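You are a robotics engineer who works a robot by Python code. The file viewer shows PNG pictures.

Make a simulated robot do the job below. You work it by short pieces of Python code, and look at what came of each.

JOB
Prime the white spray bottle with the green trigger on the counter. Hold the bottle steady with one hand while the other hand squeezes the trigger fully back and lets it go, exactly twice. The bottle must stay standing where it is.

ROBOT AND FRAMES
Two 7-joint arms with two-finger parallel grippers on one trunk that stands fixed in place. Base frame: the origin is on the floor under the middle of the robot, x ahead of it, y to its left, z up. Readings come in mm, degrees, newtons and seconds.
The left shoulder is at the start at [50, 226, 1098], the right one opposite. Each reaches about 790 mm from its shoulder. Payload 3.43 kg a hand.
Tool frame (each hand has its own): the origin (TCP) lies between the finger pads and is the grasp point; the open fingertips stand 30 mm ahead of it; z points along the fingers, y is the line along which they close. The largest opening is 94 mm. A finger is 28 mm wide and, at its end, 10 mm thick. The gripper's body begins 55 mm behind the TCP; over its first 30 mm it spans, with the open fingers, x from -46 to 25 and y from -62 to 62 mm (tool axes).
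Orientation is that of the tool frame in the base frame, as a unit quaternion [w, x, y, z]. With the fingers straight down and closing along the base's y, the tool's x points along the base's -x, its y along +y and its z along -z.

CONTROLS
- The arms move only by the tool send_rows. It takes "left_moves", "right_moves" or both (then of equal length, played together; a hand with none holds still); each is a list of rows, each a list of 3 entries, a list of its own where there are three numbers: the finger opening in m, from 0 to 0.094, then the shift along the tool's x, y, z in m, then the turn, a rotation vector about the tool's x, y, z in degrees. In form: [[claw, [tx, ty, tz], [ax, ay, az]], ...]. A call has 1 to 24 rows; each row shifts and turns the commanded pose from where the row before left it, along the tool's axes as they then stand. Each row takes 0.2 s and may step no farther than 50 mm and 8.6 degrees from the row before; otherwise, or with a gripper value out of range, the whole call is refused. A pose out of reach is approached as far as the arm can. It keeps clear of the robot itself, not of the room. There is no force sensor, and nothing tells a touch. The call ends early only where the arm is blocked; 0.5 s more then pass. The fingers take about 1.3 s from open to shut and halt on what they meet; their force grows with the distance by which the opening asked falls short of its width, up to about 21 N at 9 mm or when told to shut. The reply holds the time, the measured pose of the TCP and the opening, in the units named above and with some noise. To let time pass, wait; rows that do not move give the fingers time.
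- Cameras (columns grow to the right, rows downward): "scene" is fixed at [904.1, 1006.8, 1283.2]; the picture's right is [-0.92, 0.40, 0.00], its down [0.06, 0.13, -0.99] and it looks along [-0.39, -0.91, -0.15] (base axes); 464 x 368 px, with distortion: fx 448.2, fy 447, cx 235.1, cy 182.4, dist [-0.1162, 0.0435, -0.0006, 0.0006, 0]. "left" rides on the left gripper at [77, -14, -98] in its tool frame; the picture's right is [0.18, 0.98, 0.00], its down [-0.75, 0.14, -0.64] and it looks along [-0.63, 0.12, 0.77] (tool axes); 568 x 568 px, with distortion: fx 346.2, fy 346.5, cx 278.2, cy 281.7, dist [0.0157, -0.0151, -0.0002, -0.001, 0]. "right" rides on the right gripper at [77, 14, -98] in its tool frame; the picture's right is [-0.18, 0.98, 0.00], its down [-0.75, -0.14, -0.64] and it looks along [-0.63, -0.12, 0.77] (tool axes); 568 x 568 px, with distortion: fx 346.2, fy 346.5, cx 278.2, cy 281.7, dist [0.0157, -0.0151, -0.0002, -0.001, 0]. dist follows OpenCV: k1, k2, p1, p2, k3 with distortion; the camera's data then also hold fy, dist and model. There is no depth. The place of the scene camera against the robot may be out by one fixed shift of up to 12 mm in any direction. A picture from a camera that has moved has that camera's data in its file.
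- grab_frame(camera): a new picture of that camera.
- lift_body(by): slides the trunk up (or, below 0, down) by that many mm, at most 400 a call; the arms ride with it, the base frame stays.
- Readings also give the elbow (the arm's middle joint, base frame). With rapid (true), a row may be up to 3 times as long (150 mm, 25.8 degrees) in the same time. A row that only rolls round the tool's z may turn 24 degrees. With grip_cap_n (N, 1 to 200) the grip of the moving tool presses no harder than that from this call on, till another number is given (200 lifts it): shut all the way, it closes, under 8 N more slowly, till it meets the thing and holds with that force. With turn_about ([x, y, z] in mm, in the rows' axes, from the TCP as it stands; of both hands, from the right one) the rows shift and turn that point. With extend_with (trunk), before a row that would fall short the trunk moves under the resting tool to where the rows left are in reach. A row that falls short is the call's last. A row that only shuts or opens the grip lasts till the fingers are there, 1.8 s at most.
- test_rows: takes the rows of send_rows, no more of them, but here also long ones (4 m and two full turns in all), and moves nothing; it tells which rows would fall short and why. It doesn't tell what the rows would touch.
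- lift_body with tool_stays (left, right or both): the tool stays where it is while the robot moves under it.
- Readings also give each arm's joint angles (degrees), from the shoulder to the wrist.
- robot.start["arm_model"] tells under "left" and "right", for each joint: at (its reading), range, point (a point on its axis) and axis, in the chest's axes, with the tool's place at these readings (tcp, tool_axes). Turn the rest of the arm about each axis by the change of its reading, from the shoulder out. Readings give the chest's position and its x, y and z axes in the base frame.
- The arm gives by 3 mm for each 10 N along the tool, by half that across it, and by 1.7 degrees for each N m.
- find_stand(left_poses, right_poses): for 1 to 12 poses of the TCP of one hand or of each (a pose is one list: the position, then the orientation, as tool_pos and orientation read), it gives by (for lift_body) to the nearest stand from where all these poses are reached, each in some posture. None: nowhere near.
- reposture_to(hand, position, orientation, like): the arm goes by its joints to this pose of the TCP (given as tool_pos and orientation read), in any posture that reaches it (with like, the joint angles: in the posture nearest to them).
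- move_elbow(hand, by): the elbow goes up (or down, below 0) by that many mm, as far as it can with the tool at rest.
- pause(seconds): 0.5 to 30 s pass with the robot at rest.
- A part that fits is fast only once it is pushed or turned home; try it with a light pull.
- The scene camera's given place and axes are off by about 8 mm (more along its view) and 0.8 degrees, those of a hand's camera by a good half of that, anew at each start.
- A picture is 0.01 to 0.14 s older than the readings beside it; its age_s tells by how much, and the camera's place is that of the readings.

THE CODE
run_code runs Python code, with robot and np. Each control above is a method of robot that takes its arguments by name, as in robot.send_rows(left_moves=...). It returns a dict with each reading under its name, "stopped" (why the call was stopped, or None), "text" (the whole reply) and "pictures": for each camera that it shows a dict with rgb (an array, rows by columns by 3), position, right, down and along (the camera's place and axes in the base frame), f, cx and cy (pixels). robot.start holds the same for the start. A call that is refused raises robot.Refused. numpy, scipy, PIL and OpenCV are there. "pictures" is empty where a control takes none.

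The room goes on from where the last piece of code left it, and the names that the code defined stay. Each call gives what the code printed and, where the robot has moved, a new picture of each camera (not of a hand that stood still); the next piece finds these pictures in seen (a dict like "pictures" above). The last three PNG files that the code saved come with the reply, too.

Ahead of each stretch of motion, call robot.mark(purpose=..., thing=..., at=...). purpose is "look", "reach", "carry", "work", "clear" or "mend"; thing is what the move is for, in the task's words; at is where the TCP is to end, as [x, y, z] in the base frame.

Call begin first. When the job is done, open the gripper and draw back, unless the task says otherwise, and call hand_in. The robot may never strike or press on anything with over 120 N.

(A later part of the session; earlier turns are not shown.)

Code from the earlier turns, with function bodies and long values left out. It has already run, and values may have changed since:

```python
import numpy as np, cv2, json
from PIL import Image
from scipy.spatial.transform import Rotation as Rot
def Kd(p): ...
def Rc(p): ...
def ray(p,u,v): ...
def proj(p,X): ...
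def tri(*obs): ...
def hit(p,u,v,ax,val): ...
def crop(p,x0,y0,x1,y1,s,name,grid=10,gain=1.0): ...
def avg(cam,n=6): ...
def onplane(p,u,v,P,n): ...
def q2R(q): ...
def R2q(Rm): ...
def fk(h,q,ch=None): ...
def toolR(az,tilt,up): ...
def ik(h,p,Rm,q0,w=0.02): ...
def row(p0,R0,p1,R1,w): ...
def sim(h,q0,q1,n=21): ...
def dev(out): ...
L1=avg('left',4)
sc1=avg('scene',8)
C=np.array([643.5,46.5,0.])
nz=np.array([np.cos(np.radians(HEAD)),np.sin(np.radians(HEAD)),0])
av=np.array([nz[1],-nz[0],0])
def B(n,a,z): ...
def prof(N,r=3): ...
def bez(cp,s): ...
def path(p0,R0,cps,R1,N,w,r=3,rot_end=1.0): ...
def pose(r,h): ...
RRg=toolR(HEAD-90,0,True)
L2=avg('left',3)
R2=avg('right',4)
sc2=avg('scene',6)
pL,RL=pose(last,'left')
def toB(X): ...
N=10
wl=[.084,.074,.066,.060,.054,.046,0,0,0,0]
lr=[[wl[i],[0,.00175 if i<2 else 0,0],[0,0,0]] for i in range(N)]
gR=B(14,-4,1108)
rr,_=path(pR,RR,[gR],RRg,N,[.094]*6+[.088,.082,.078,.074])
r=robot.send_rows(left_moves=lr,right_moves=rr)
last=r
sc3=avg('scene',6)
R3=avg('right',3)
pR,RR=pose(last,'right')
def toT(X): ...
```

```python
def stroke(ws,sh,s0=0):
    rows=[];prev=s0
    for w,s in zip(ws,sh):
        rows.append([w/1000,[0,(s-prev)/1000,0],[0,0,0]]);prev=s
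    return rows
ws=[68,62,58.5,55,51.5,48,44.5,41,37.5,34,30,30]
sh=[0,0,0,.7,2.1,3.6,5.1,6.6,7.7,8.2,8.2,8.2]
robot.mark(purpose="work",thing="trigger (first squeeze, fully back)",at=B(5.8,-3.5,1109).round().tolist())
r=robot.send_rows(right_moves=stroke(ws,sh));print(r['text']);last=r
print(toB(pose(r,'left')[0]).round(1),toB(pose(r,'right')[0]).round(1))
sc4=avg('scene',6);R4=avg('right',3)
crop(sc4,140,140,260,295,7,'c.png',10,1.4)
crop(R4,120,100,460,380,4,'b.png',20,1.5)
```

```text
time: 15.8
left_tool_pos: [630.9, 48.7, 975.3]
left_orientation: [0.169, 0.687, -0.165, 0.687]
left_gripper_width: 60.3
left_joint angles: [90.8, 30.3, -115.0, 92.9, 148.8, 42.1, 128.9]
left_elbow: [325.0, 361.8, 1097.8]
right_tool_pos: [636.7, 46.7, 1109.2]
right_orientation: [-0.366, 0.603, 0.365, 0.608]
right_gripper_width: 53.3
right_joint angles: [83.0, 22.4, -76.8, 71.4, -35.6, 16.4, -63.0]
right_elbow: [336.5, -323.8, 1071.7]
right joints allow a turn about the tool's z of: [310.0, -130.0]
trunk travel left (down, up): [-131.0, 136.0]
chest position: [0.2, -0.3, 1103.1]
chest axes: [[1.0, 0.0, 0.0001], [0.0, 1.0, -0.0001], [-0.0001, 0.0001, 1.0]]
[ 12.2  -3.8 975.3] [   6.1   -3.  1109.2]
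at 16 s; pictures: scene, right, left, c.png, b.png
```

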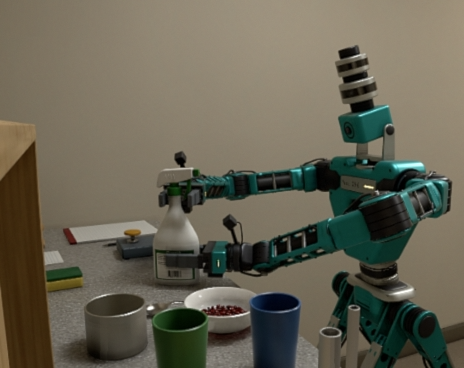

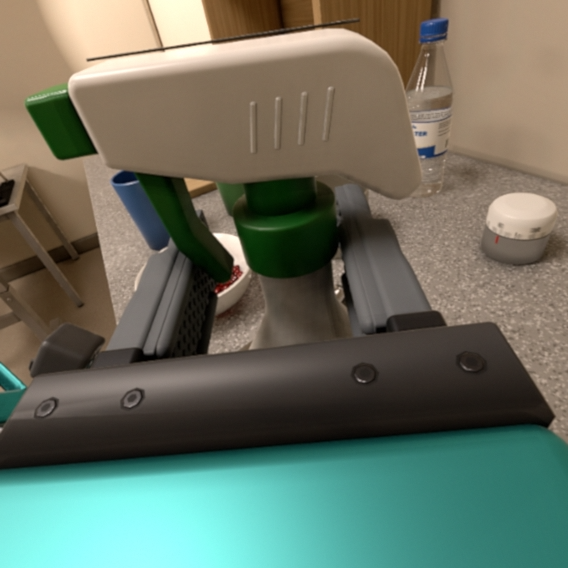

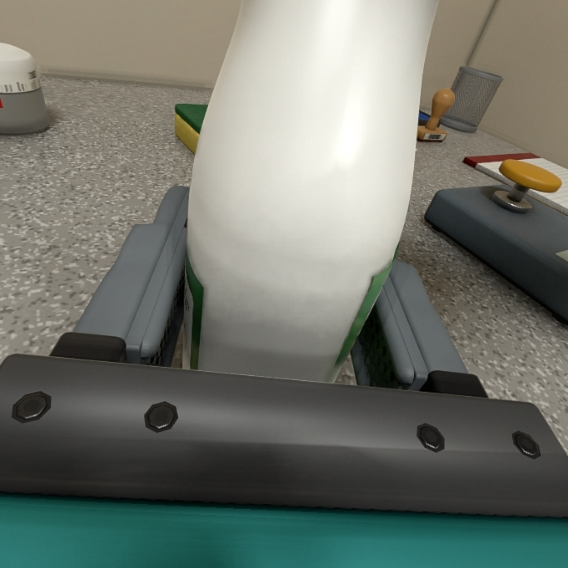

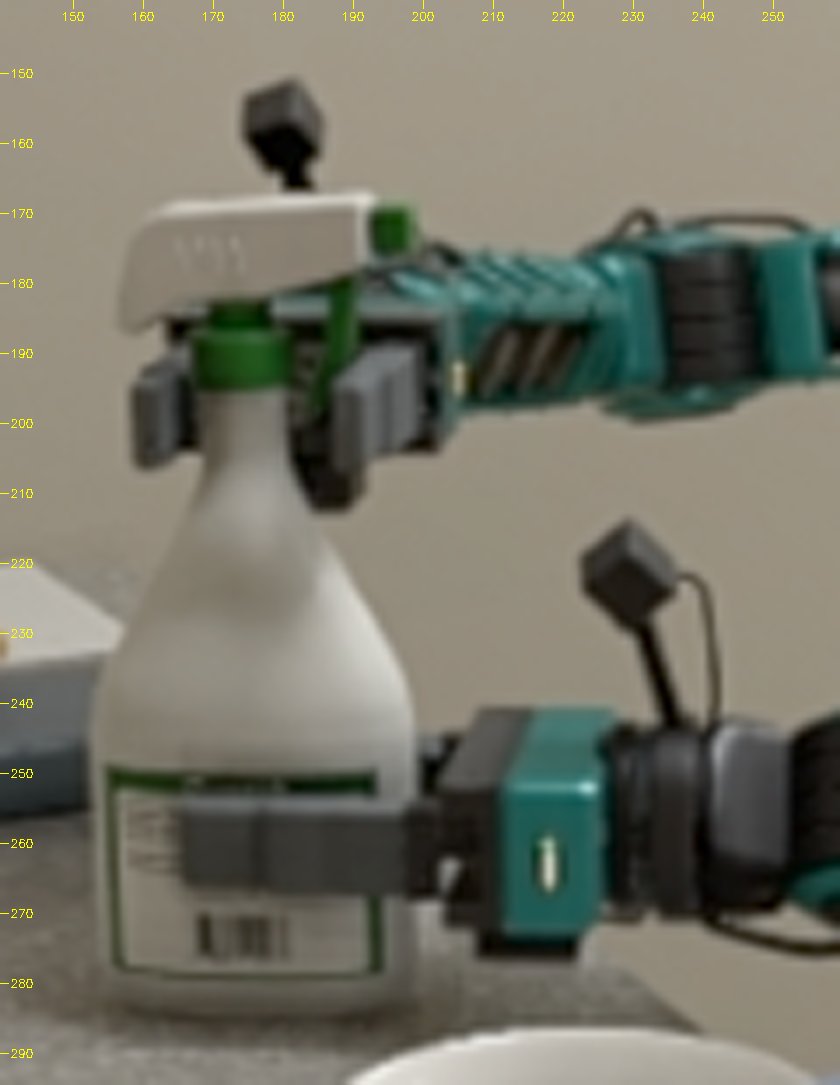

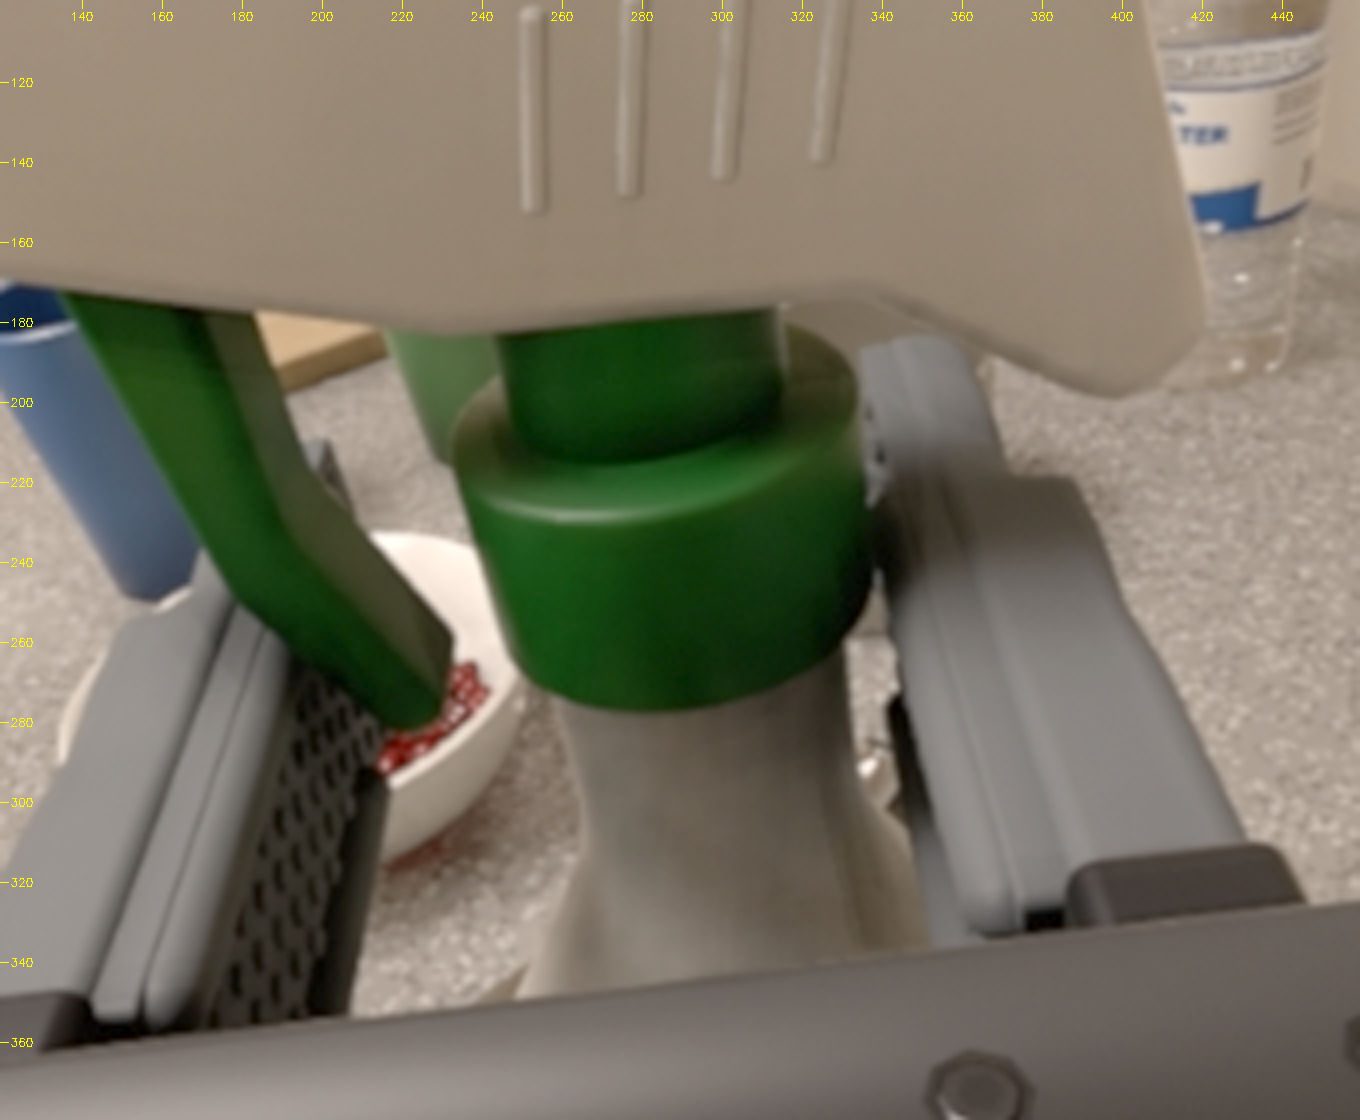

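```python
pR4,RR4=pose(last,'right')
def toT4(X): return RR4.T@(X-pR4)
def pl(p,u,v,a): return onplane(p,u,v,C+a*av,av)
A0=-9.0
for nm,a,b in [('rib1 top',(282.3,101),(252.5,102)),('rib4 bot',(353.5,139.5),(324.5,139.5)),('tail',(425,198.5),(398,198.5))]:
    print(nm,toB(pl(R3,*a,-13)).round(1),toB(pl(R4,*b,-13)).round(1))
for nm,a,b in [('top f',(154.5,171),(134.5,172)),('top b',(187,175),(172,178)),('knee f',(166.5,245),(179,248)),('knee b',(185.5,236),(190,233)),('tip f',(193,282),(214,279)),('tip b',(207,283),(230,276))]:
    X3=pl(R3,*a,A0);X4=pl(R4,*b,A0);print(nm,toB(X3).round(1),toB(X4).round(1),toT4(X4).round(1))
for nm,u,v in [('collar back top',334,196),('collar back bot',337.5,243),('collar front top',232.5,212),('collar front bot',248,261)]:
    X=pl(R4,u,v,-3);print(nm,toB(X).round(1),toT4(X).round(1))
for nm,u,v in [('back finger tip top',334.5,187),('front finger tip top',202,210)]:
    print(nm,toT4(onplane(R4,u,v,pR4+RR4[:,2]*30,RR4[:,2])).round(1))
crop(R4,290,160,400,320,8,'b.png',10,1.8)
crop(R4,140,160,260,320,8,'a.png',10,1.8)
crop(sc4,150,165,205,215,18,'c.png',5,1.6)
```

```text
rib1 top [   3.   -13.  1168.4] [   2.2  -13.  1167. ]
rib4 bot [ -12.9  -13.  1156.7] [ -13.4  -13.  1155.5]
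tail [ -31.7  -13.  1137. ] [ -31.9  -13.  1136. ]
top f [  40.7   -9.  1156.6] [  38.2   -9.  1155.1] [ 46.  -31.9  -5.9]
top b [  32.3   -9.  1153.9] [  28.8   -9.  1151.7] [ 42.6 -22.5  -5.9]
knee f [  46.8   -9.  1133. ] [  35.4   -9.  1129.2] [ 20.2 -29.1  -6.1]
knee b [  39.7   -9.  1135.1] [  30.    -9.  1133.9] [ 24.8 -23.8  -6. ]
tip f [  43.7   -9.  1116.7] [  28.2   -9.  1114.9] [  5.8 -22.   -6.2]
tip b [  39.1   -9.  1115.4] [  22.5   -9.  1115.1] [  6.  -16.3  -6.1]
collar back top [ -15.4   -3.  1135. ] [25.7 21.6  0.3]
collar back bot [ -15.2   -3.  1117.6] [ 8.4 21.3  0.1]
collar front top [  16.6   -3.  1135.5] [ 26.3 -10.4   0.1]
collar front bot [  16.3   -3.  1115.9] [  6.8 -10.2  -0.1]
back finger tip top [14.2 24.5 30. ]
front finger tip top [ 14.2 -29.8  30. ]
at 16 s; pictures: b.png, a.png, c.png
```

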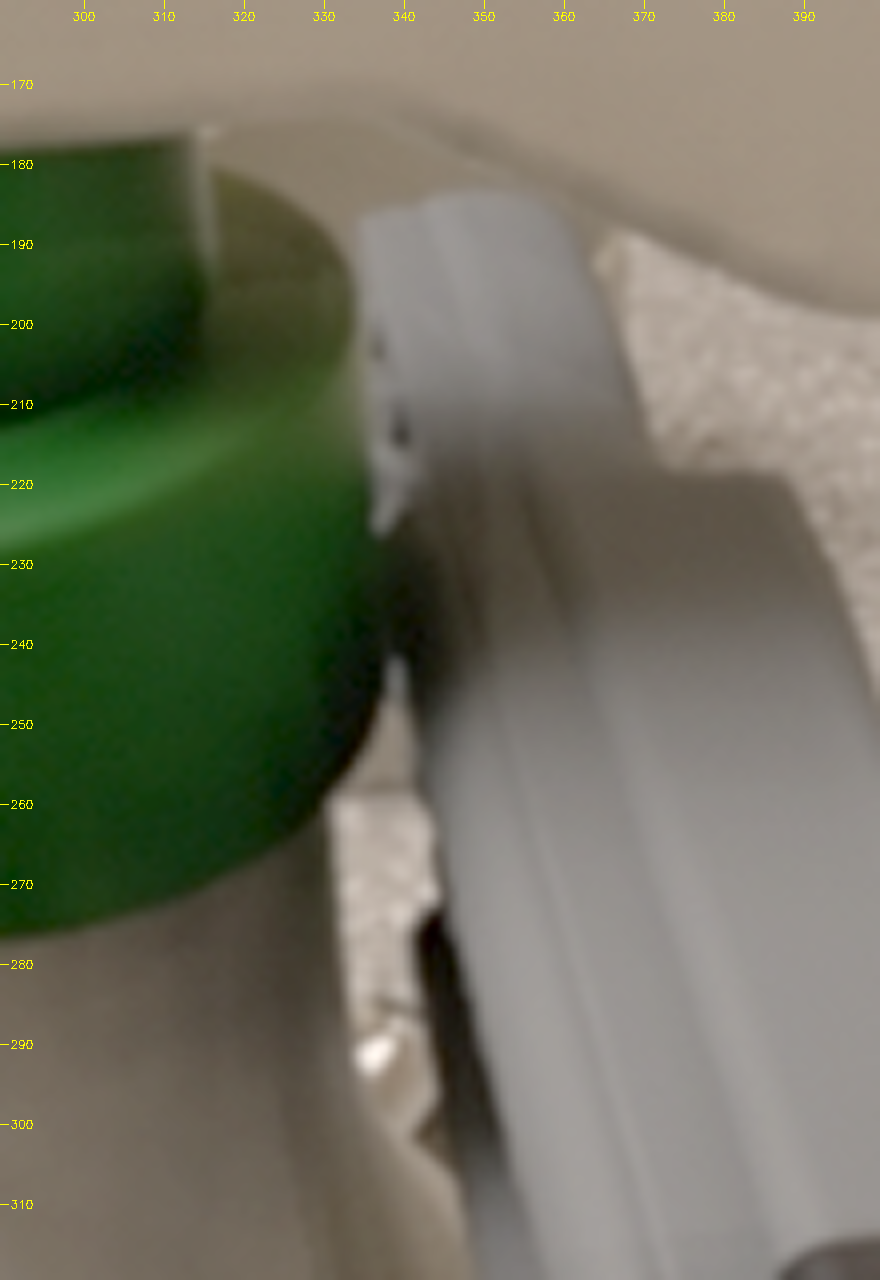

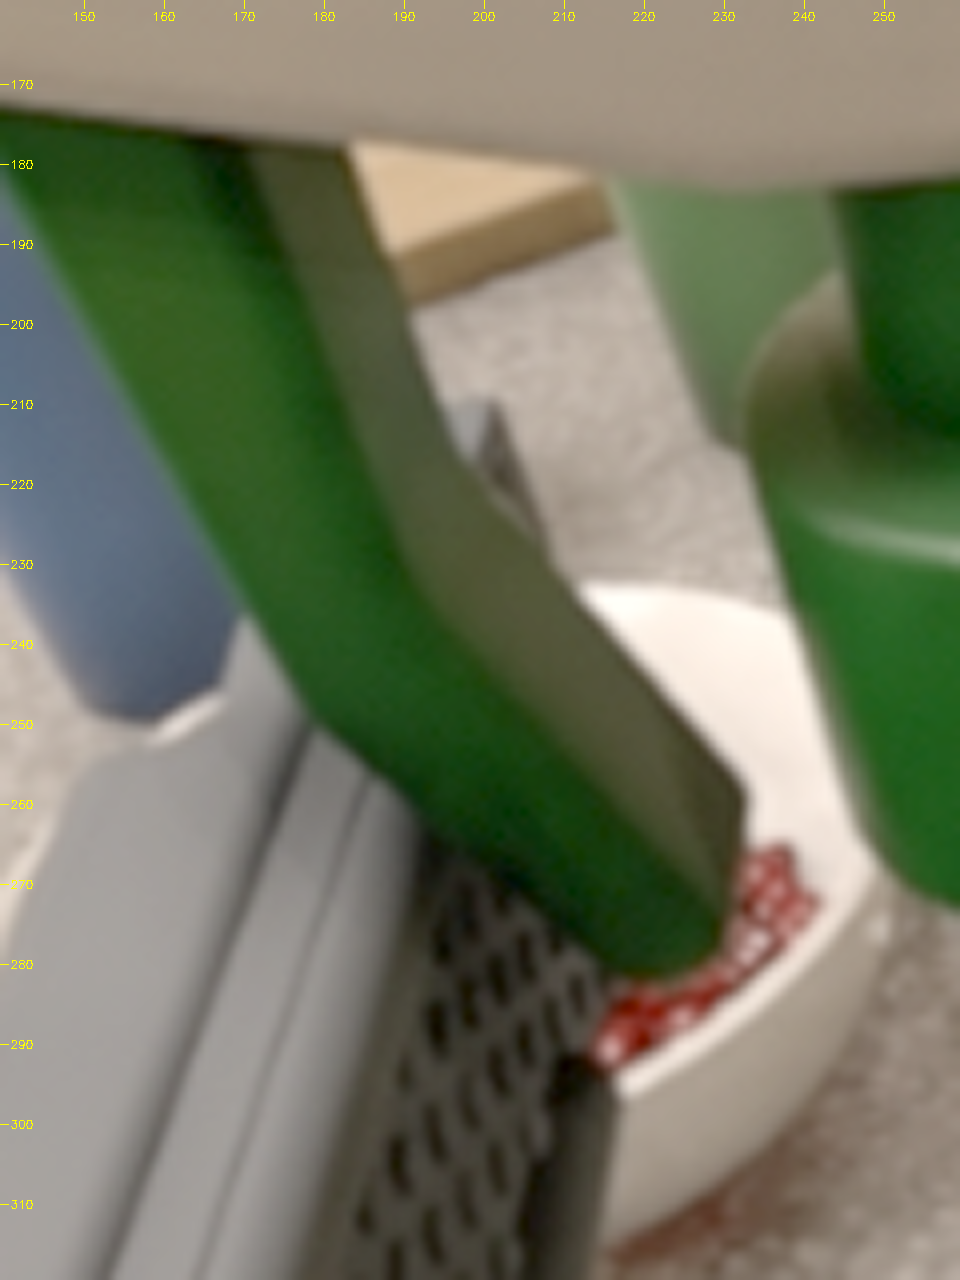

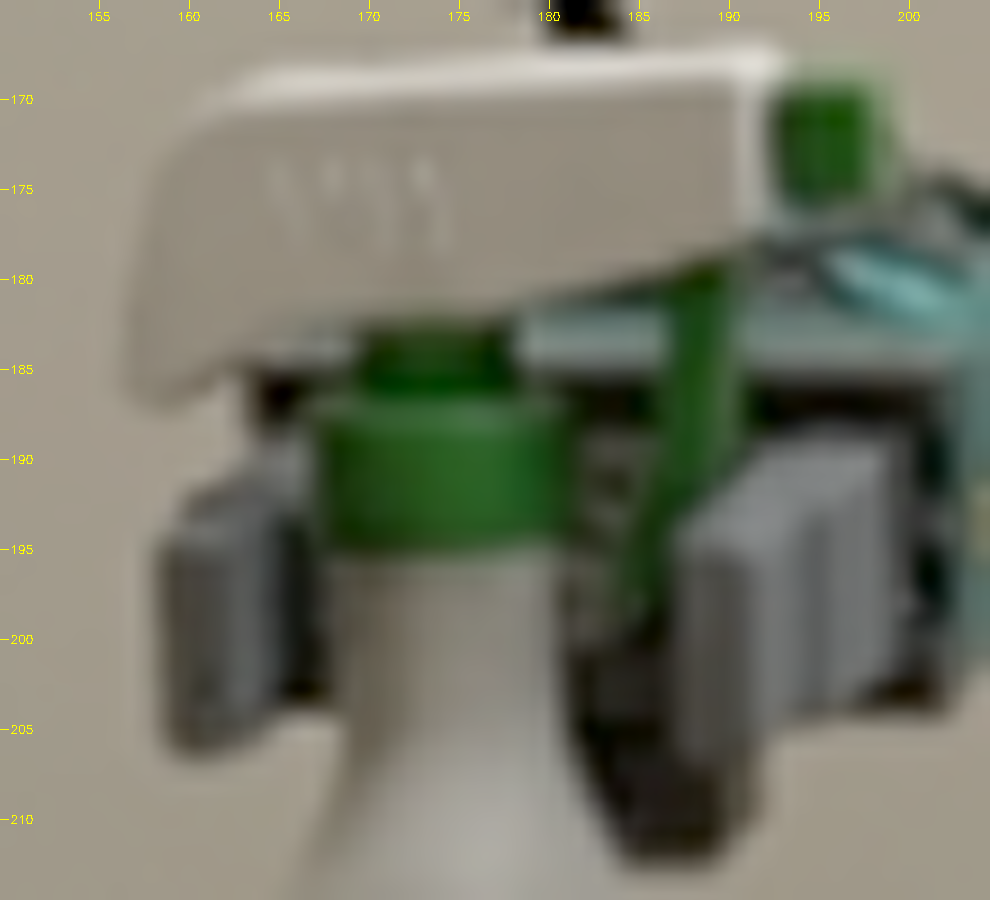

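```python
for nm,u,v in [('back pad top inner',341,245),('back pad top inner',345,270),('back pad top inner',352,300),('front pad top inner',192,263),('front pad top inner',184,300),('front pad top inner',170,350)]:
    print(nm,[toT4(onplane(R4,u,v,pR4+RR4[:,0]*x,RR4[:,0])).round(1) for x in (12,14,16)])
for nm,u,v in [('back pad bottom inner',341.5,275),('back pad bottom inner',346,300),('front pad bottom inner',216.5,296),('front pad bottom inner',208,350)]:
    print(nm,[toT4(onplane(R4,u,v,pR4+RR4[:,0]*x,RR4[:,0])).round(1) for x in (-12,-14)])
# relative rotation of tool
print(np.degrees(Rot.from_matrix(RR.T@RR4).as_rotvec()).round(2))
# bottle head shift in the scene picture
def shift(a,b,x0,y0,x1,y1):
    A=a['rgb'][y0:y1,x0:x1].astype(np.float32).mean(2);Bq=b['rgb'][y0:y1,x0:x1].astype(np.float32).mean(2)
    w=np.eye(2,3,dtype=np.float32);cv2.findTransformECC(A,Bq,w,cv2.MOTION_TRANSLATION,(3,200,1e-6),None,1);return w[:,2].round(2)
for nm,p in (('sc2',sc2),('sc3',sc3),('sc4',sc4)):
    print(nm,'head',shift(sc1,p,152,163,172,181),'base',shift(sc1,p,150,272,198,290))
```

```text
back pad top inner [array([12. , 21.9, -6.5]), array([14. , 21.6, -9.3]), array([ 16. ,  21.3, -12.2])]
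back pad top inner [array([ 12. ,  21.2, -19.2]), array([ 14. ,  21. , -21.6]), array([ 16. ,  20.8, -24.1])]
back pad top inner [array([ 12. ,  21.2, -31.8]), array([ 14. ,  21. , -33.9]), array([ 16. ,  20.7, -35.9])]
front pad top inner [array([ 12. , -28.2,  -3.6]), array([ 14. , -26.9,  -6.6]), array([ 16. , -25.6,  -9.5])]
front pad top inner [array([ 12. , -27. , -22.3]), array([ 14. , -25.7, -24.6]), array([ 16. , -24.5, -27. ])]
front pad top inner [array([ 12. , -26.7, -41.1]), array([ 14. , -25.4, -42.8]), array([ 16. , -24.2, -44.6])]
back pad bottom inner [array([-12. ,  22.3,   7.5]), array([-14. ,  22.5,   9.9])]
back pad bottom inner [array([-12. ,  21.9,  -6.8]), array([-14. ,  22.1,  -4.7])]
front pad bottom inner [array([-12. , -28.3,   5.6]), array([-14. , -29.2,   7.9])]
front pad bottom inner [array([-12. , -27.4, -22. ]), array([-14. , -28.3, -20.3])]
[-0.4   0.51  0.07]
sc2 head [-0.01  0.01] base [0.07 0.07]
sc3 head [ 0.26 -0.06] base [0.01 0.25]
sc4 head [-0.31 -0.02] base [0.14 0.28]
at 16 s; pictures: none, as the robot has not moved
```

```python
robot.mark(purpose="work",thing="trigger (first release)",at=B(14,-3.5,1109).round().tolist())
r=robot.send_rows(right_moves=stroke([47.3,47.3],[0,0]));print(r['text']);last=r
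R5=avg('right',3);sc5=avg('scene',4)
def trig_edge(p,rows=range(186,226,3),x0=150,x1=215):
    # front (left) edge of the trigger's upper blade, subpixel, by greenness
    im=p['rgb'].astype(float);g=im[...,1]-(im[...,0]+im[...,2])/2
    return g
def ecc(a,b,box,mode=cv2.MOTION_TRANSLATION,green=False):
    x0,y0,x1,y1=box
    f=(lambda p:(p['rgb'][...,1].astype(np.float32)-p['rgb'][...,2].astype(np.float32))) if green else (lambda p:p['rgb'].astype(np.float32).mean(2))
    A=f(a)[y0:y1,x0:x1];Bq=f(b)
    w=np.array([[1,0,x0],[0,1,y0]],np.float32);cc,w=cv2.findTransformECC(A,Bq,w,mode,(3,200,1e-6),None,1);return (w[:,2]-[x0,y0]).round(2),round(cc,3)
print('ribs',ecc(R4,R5,(240,80,345,160)),'collar',ecc(R4,R5,(228,195,300,275)),'trigger tip',ecc(R4,R5,(205,245,238,286)))
crop(R5,120,100,460,380,4,'b.png',20,1.5)
```

```text
time: 16.4
left_tool_pos: [632.2, 48.2, 976.2]
left_orientation: [0.169, 0.687, -0.164, 0.688]
left_gripper_width: 60.3
left_joint angles: [90.8, 30.3, -115.0, 92.8, 148.8, 42.2, 128.9]
left_elbow: [325.0, 361.8, 1097.8]
right_tool_pos: [637.1, 46.2, 1109.1]
right_orientation: [-0.366, 0.602, 0.367, 0.607]
right_gripper_width: 53.3
right_joint angles: [82.8, 22.4, -76.7, 71.3, -35.7, 16.5, -63.3]
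right_elbow: [337.8, -325.5, 1070.4]
right joints allow a turn about the tool's z of: [310.0, -130.0]
trunk travel left (down, up): [-131.0, 136.0]
chest position: [0.3, -0.3, 1103.1]
chest axes: [[1.0, 0.0, 0.0001], [0.0, 1.0, -0.0002], [-0.0001, 0.0002, 1.0]]
ribs (array([ 0.73, -0.27]), 0.976) collar (array([-0.39, -0.29]), 0.998) trigger tip (array([-0.53, -0.45]), 0.996)
at 16 s; pictures: scene, right, left, b.png
```

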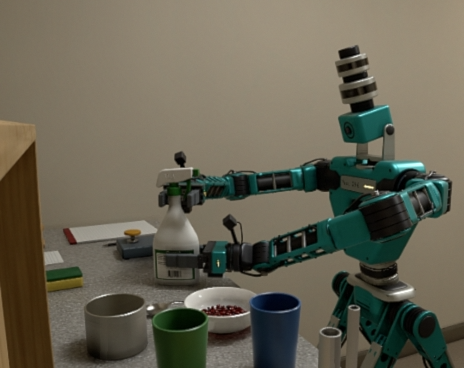

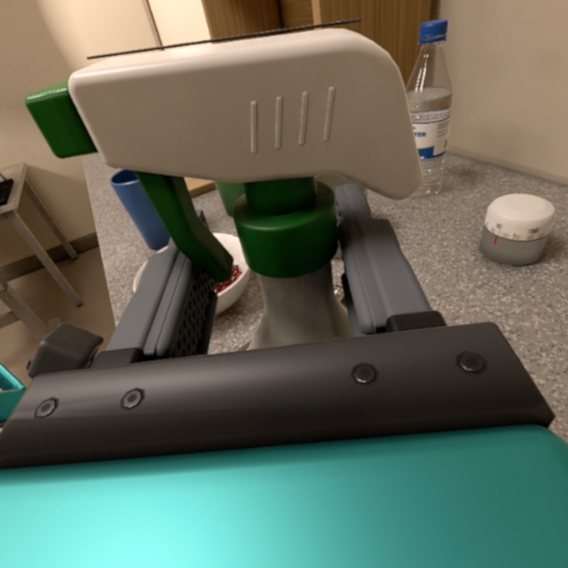

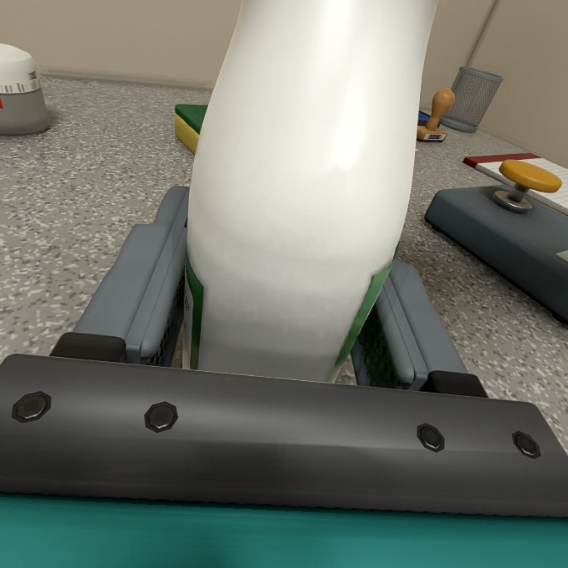

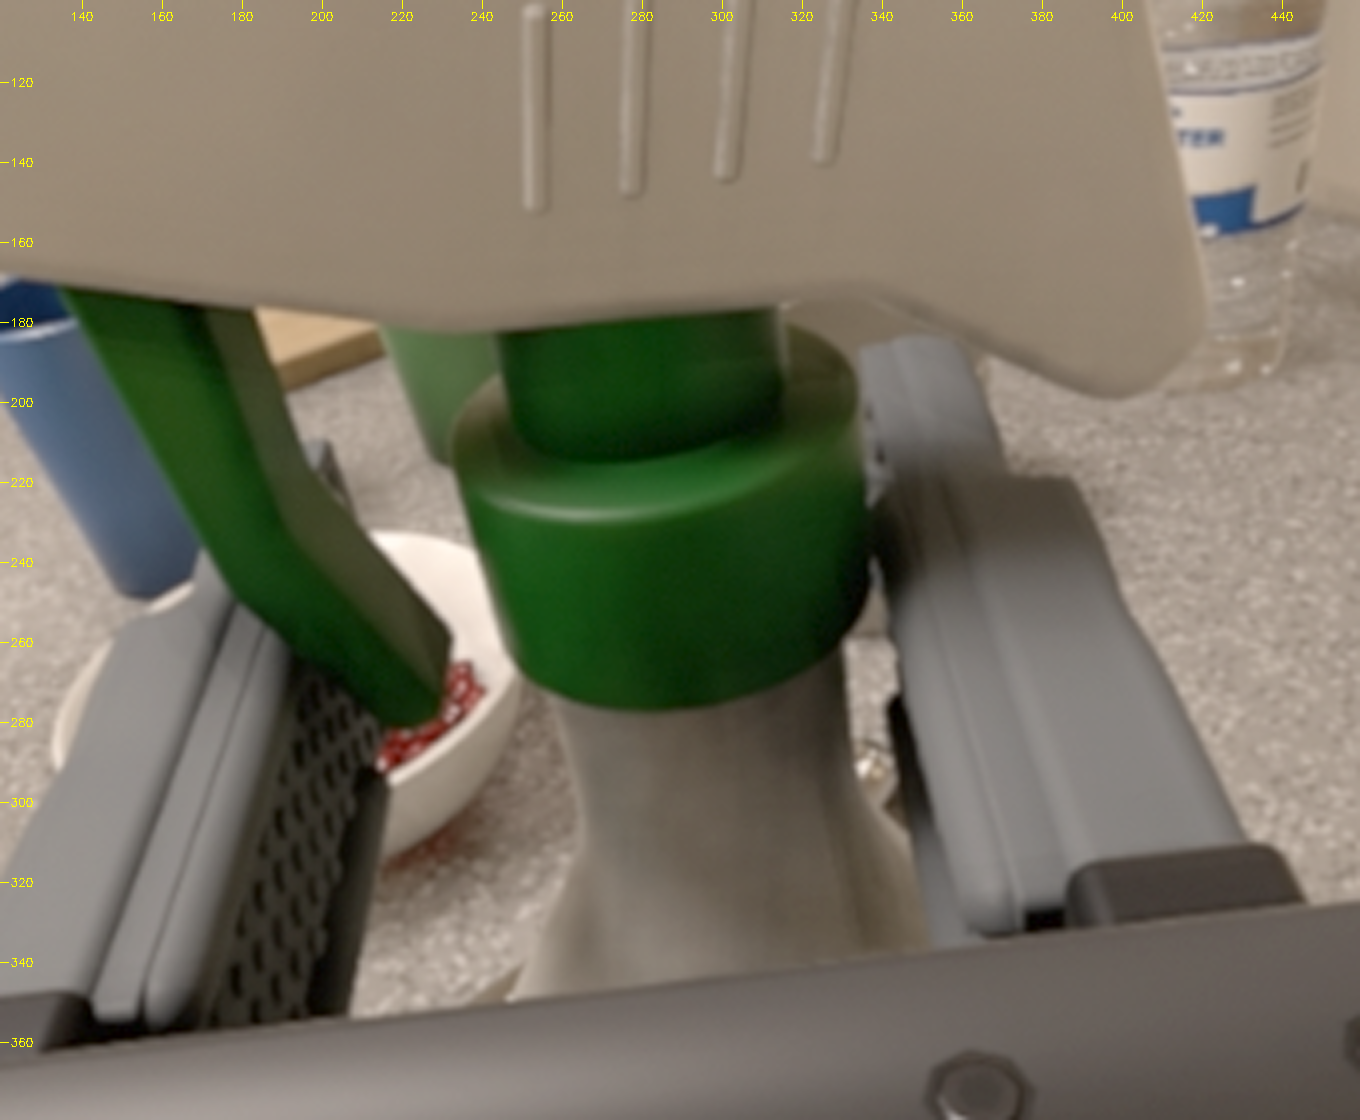

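```python
r=robot.pause(seconds=0.6);print(r['text']);last=r
R6=avg('right',3)
print('ribs',ecc(R4,R6,(240,80,345,160)),'collar',ecc(R4,R6,(228,195,300,275)),'trigger tip',ecc(R4,R6,(205,245,238,286)),'front finger',ecc(R4,R6,(125,280,200,350)),'back finger',ecc(R4,R6,(345,250,430,325)))
```

```text
time: 17.0
left_tool_pos: [632.1, 48.2, 976.1]
left_orientation: [0.169, 0.686, -0.163, 0.689]
left_gripper_width: 60.3
left_joint angles: [90.7, 30.3, -114.9, 92.8, 148.7, 42.2, 128.9]
left_elbow: [325.0, 361.8, 1097.8]
right_tool_pos: [636.9, 46.2, 1109.1]
right_orientation: [-0.365, 0.601, 0.367, 0.609]
right_gripper_width: 53.3
right_joint angles: [82.8, 22.5, -76.7, 71.4, -35.8, 16.5, -63.3]
right_elbow: [337.8, -325.5, 1070.4]
trunk travel left (down, up): [-131.0, 136.0]
chest position: [0.3, -0.3, 1103.1]
chest axes: [[1.0, 0.0, 0.0], [0.0, 1.0, -0.0001], [0.0, 0.0001, 1.0]]
ribs (array([ 0.74, -0.25]), 0.975) collar (array([-0.4 , -0.29]), 0.998) trigger tip (array([-0.54, -0.48]), 0.996) front finger (array([-0.17,  0.24]), 0.997) back finger (array([-0.12,  0.08]), 0.995)
at 17 s; pictures: scene, left
```

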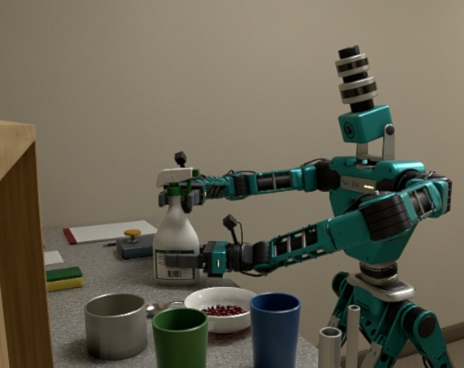

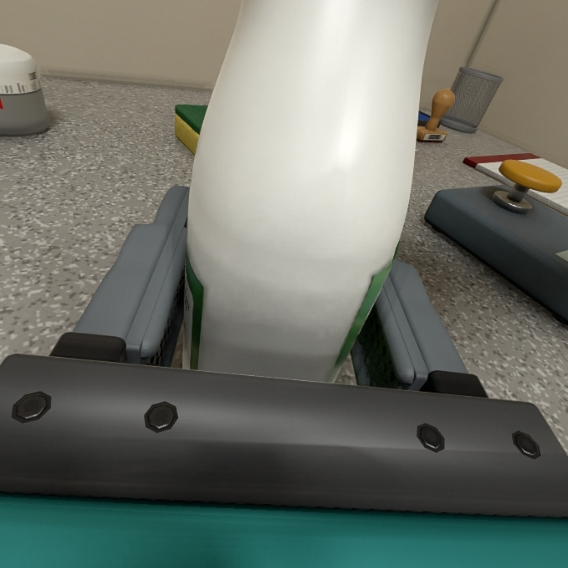

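```python
r=robot.send_rows(right_moves=stroke([52,52,52],[0,0,0]));print(r['time'],r['right_gripper_width'],r['right_tool_pos'],r['right_orientation']);last=r
R7=avg('right',3)
print('ribs',ecc(R4,R7,(240,80,345,160)),'collar',ecc(R4,R7,(228,195,300,275)),'trigger tip',ecc(R4,R7,(205,245,238,286)))
crop(R7,120,100,460,380,4,'b.png',20,1.5)
```

```text
17.8 55.5 [636.5, 46.4, 1109.2] [-0.365, 0.602, 0.366, 0.609]
Traceback (most recent call last):
  File "code25", line 4, in <module>
    print('ribs',ecc(R4,R7,(240,80,345,160)),'collar',ecc(R4,R7,(228,195,300,275)),'trigger tip',ecc(R4,R7,(205,245,238,286)))
                 ~~~^^^^^^^^^^^^^^^^^^^^^^^^
  File "code23", line 13, in ecc
    w=np.array([[1,0,x0],[0,1,y0]],np.float32);cc,w=cv2.findTransformECC(A,Bq,w,mode,(3,200,1e-6),None,1);return (w[:,2]-[x0,y0]).round(2),round(cc,3)
                                                    ~~~~~~~~~~~~~~~~~~~~^^^^^^^^^^^^^^^^^^^^^^^^^^^^^^^^^
cv2.error: OpenCV(4.12.0) /io/opencv/modules/video/src/ecc.cpp:589: error: (-7:Iterations do not converge) The algorithm stopped before its convergence. The correlation is going to be minimized. Images may be uncorrelated or non-overlapped in function 'findTransformECC'
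at 18 s; pictures: scene, right
```

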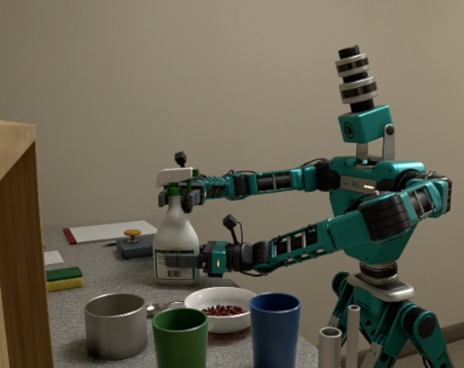

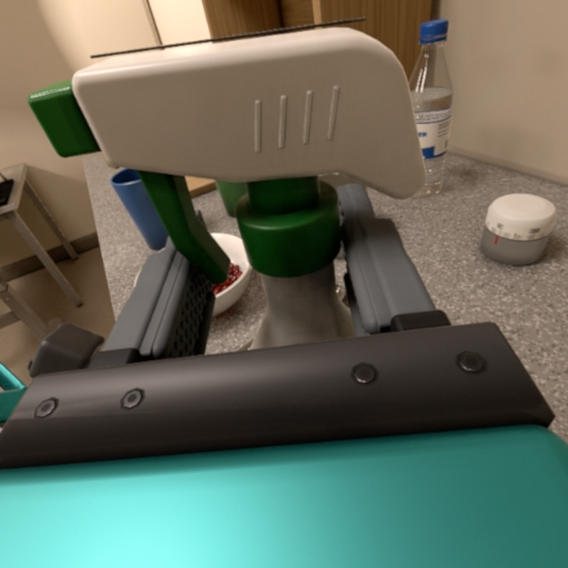

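```python
r=robot.send_rows(right_moves=stroke([56,60,64,68,72,72],[5.6,3.2,1.3,.2,0,0],8.2));print(r['text']);last=r
print(toB(pose(r,'left')[0]).round(1),toB(pose(r,'right')[0]).round(1))
R8=avg('right',3);sc8=avg('scene',6)
print('head',shift(sc1,sc8,152,163,172,181),'base',shift(sc1,sc8,150,272,198,290))
a=np.hstack([R3['rgb'][100:340,100:420],R8['rgb'][100:340,100:420]]);Image.fromarray((255*(a/255)**(1/1.5)).astype(np.uint8)).resize((1280,480),Image.BICUBIC).save('a.png')
crop(sc8,150,165,205,215,18,'c.png',5,1.6)
```

```text
time: 19.1
left_tool_pos: [630.5, 48.4, 975.2]
left_orientation: [0.169, 0.685, -0.165, 0.689]
left_gripper_width: 60.3
left_joint angles: [90.6, 30.3, -114.9, 92.9, 148.3, 42.4, 129.0]
left_elbow: [322.2, 362.2, 1098.2]
right_tool_pos: [629.4, 48.7, 1109.5]
right_orientation: [-0.367, 0.605, 0.367, 0.603]
right_gripper_width: 71.7
right_joint angles: [83.9, 23.1, -78.4, 73.3, -35.8, 15.3, -61.4]
right_elbow: [336.1, -325.7, 1077.8]
right joints allow a turn about the tool's z of: [310.0, -130.0]
trunk travel left (down, up): [-131.0, 136.0]
chest position: [0.3, -0.4, 1103.1]
chest axes: [[1.0, 0.0, 0.0], [0.0, 1.0, 0.0], [0.0, 0.0, 1.0]]
[ 12.4  -4.3 975.2] [  13.5   -4.5 1109.5]
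head [ 0.13 -0.03] base [0.05 0.28]
at 19 s; pictures: scene, right, left, a.png, c.png
```

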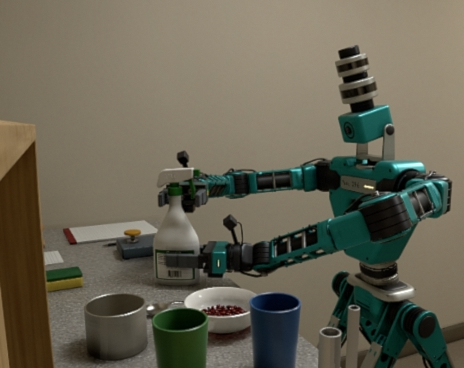

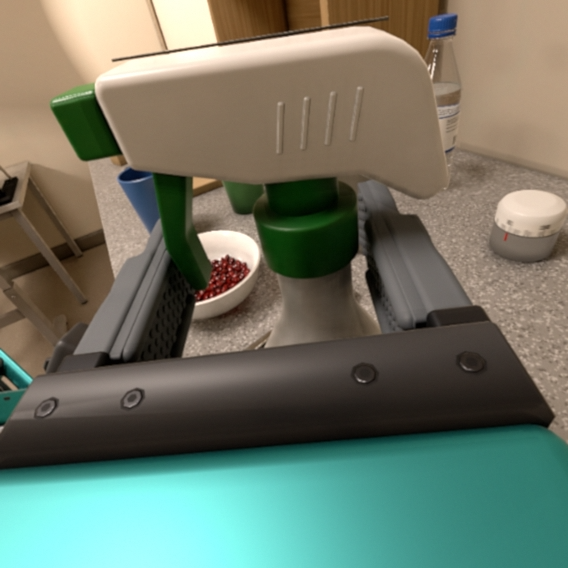

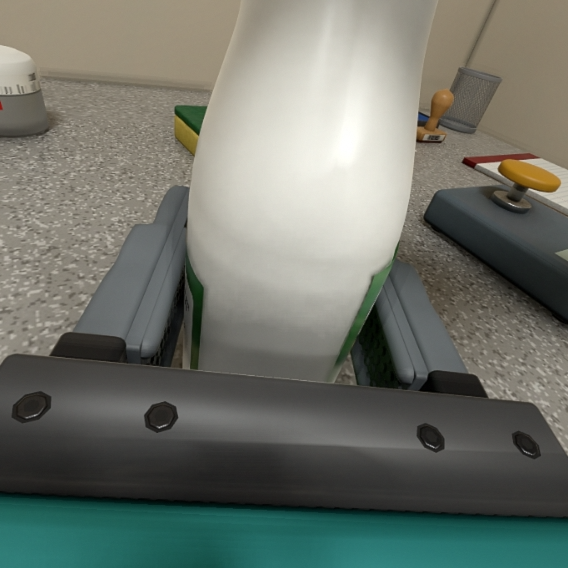

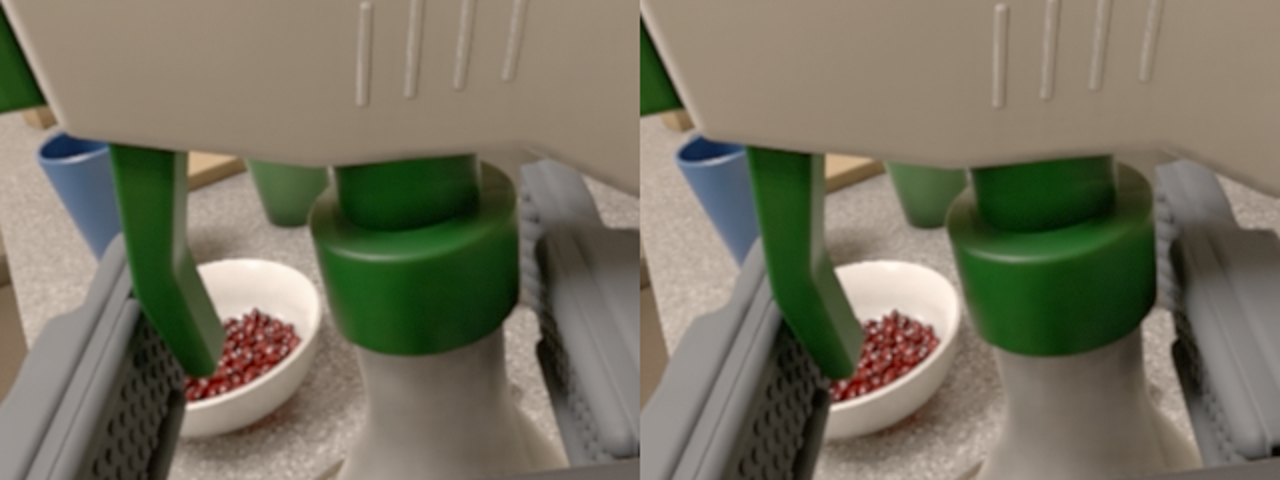

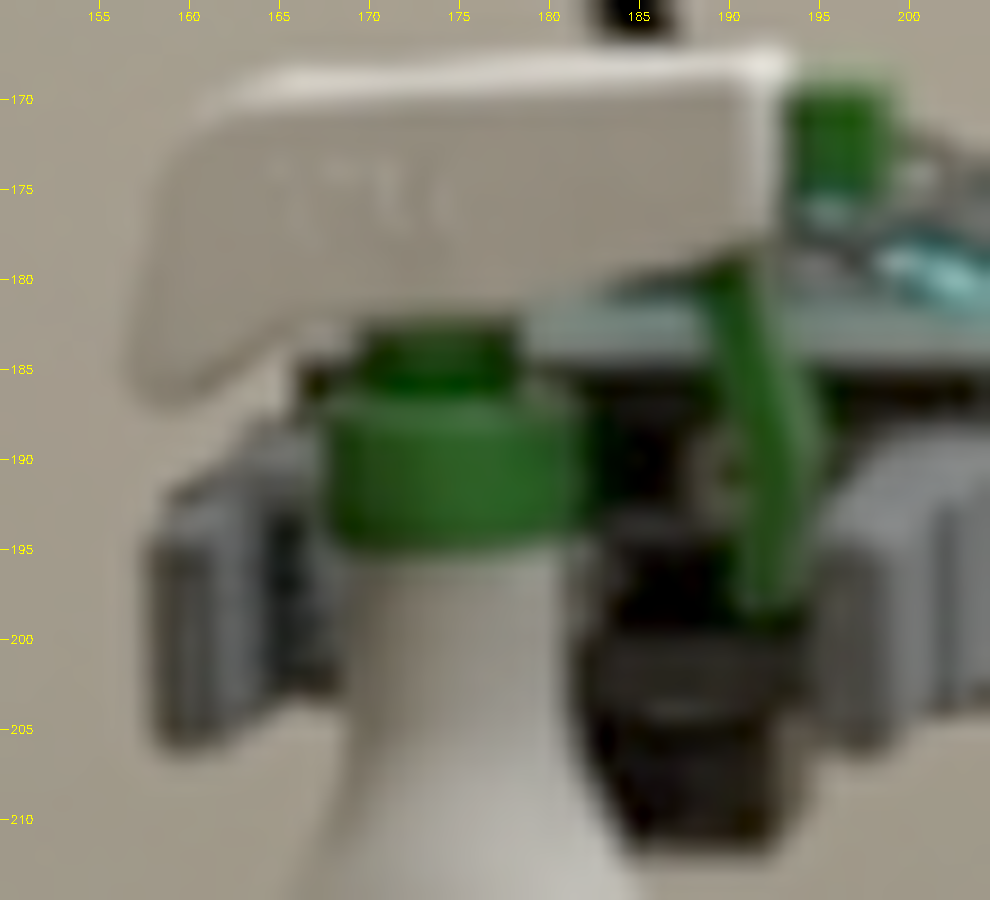

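```python
robot.mark(purpose="work",thing="trigger (second squeeze, fully back)",at=B(7,-4,1109).round().tolist())
r=robot.send_rows(right_moves=stroke([66,62,58,54,50,46,40,34,34],[0,.6,2,3.7,5.4,6.5,6.7,6.7,6.7]));print(r['text']);last=r
print(toB(pose(r,'left')[0]).round(1),toB(pose(r,'right')[0]).round(1))
R9=avg('right',3);sc9=avg('scene',6)
print('head',shift(sc1,sc9,152,163,172,181),'base',shift(sc1,sc9,150,272,198,290))
a=np.hstack([R4['rgb'][100:340,100:420],R9['rgb'][100:340,100:420]]);Image.fromarray((255*(a/255)**(1/1.5)).astype(np.uint8)).resize((1280,480),Image.BICUBIC).save('a.png')
try: print('collar',ecc(R4,R9,(228,195,300,275)),'trigger tip',ecc(R4,R9,(205,245,238,286)))
except Exception as e: print('no match')
```

```text
time: 21.7
left_tool_pos: [631.3, 48.0, 975.6]
left_orientation: [0.169, 0.686, -0.165, 0.688]
left_gripper_width: 60.3
left_joint angles: [90.7, 30.4, -115.0, 93.1, 148.6, 42.2, 128.9]
left_elbow: [323.0, 363.8, 1099.1]
right_tool_pos: [635.2, 45.7, 1110.0]
right_orientation: [-0.365, 0.602, 0.366, 0.608]
right_gripper_width: 53.3
right_joint angles: [83.0, 22.6, -76.9, 71.8, -35.9, 16.2, -62.9]
right_elbow: [334.6, -326.0, 1072.0]
right joints allow a turn about the tool's z of: [310.0, -130.0]
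trunk travel left (down, up): [-131.0, 136.0]
chest position: [0.2, -0.4, 1103.1]
chest axes: [[1.0, 0.0, 0.0001], [0.0, 1.0, 0.0001], [-0.0001, -0.0001, 1.0]]
[ 11.5  -4.3 975.6] [   7.    -4.5 1110. ]
head [ 1.37 -0.1 ] base [0.32 0.21]
collar (array([0.23, 0.63]), 0.992) trigger tip (array([-0.05,  0.31]), 0.991)
at 22 s; pictures: scene, right, left, a.png
```

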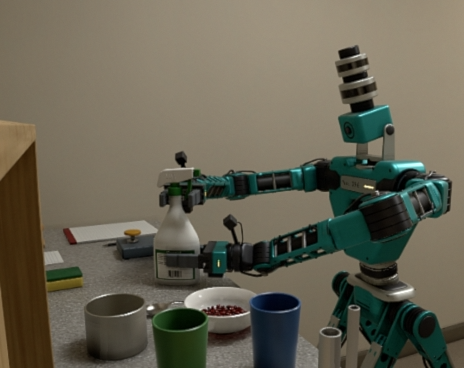

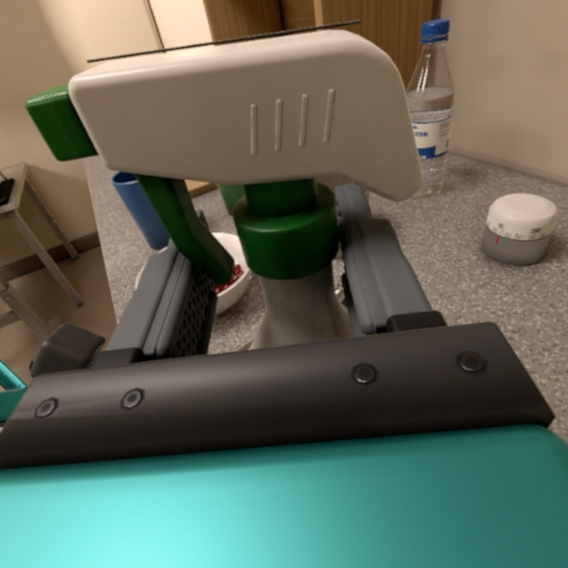

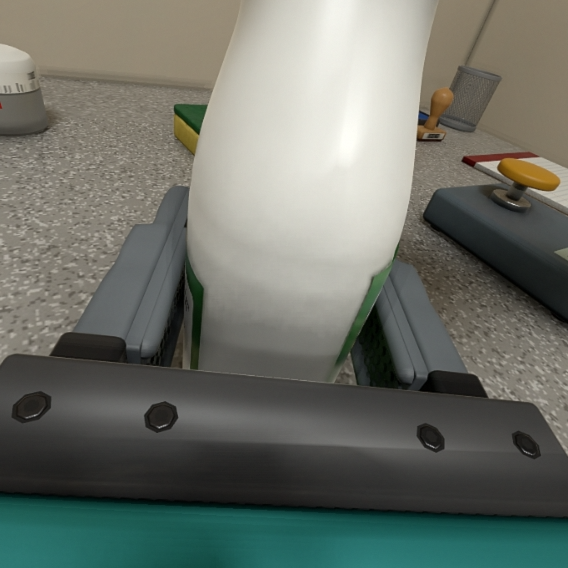

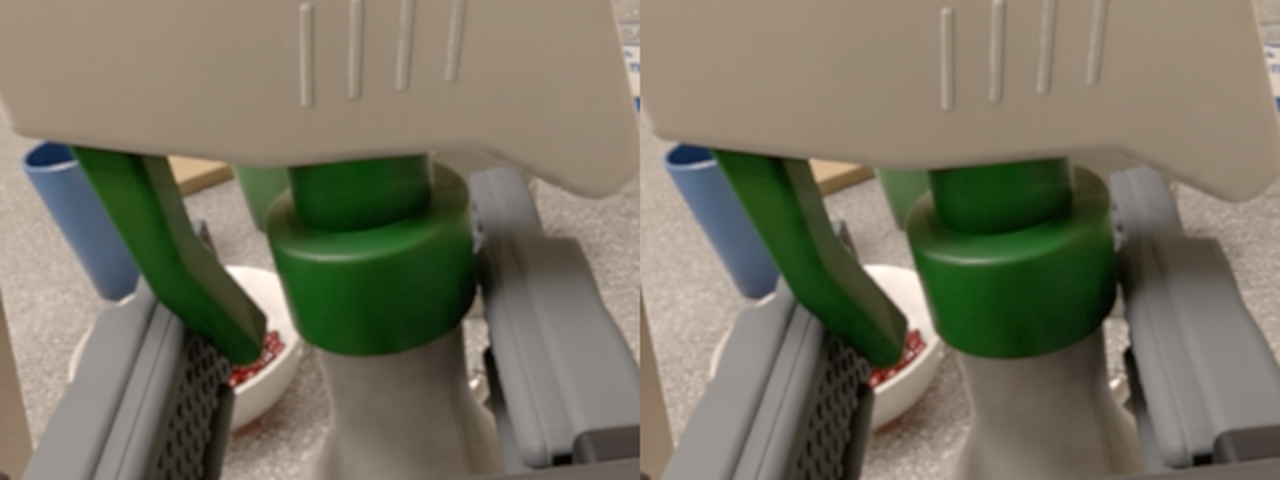

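```python
robot.mark(purpose="work",thing="trigger (second release)",at=B(14,-4,1109).round().tolist())
r=robot.send_rows(right_moves=stroke([46,52,56,60,64,68,76,86],[6.7,6.3,4.7,3,1.3,.2,0,0],6.7));print(r['text']);last=r
print(toB(pose(r,'left')[0]).round(1),toB(pose(r,'right')[0]).round(1))
sc10=avg('scene',6)
print('head',shift(sc1,sc10,152,163,172,181),'base',shift(sc1,sc10,150,272,198,290))
crop(sc10,140,140,260,295,7,'c.png',10,1.4)
```

```text
time: 23.9
left_tool_pos: [631.8, 48.0, 975.6]
left_orientation: [0.168, 0.685, -0.165, 0.689]
left_gripper_width: 60.3
left_joint angles: [90.6, 30.3, -114.9, 92.9, 148.2, 42.4, 129.0]
left_elbow: [319.8, 363.7, 1097.3]
right_tool_pos: [628.1, 48.6, 1109.9]
right_orientation: [-0.367, 0.604, 0.366, 0.605]
right_gripper_width: 85.4
right_joint angles: [83.8, 23.3, -78.4, 73.6, -36.0, 14.9, -61.3]
right_elbow: [335.2, -326.6, 1074.6]
right joints allow a turn about the tool's z of: [310.0, -130.0]
trunk travel left (down, up): [-131.0, 136.0]
chest position: [0.3, -0.4, 1103.1]
chest axes: [[1.0, 0.0, 0.0001], [0.0, 1.0, 0.0], [-0.0001, 0.0, 1.0]]
[ 11.1  -4.1 975.6] [  14.6   -5.2 1109.9]
head [ 0.94 -0.05] base [0.05 0.29]
at 24 s; pictures: scene, right, left, c.png
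```

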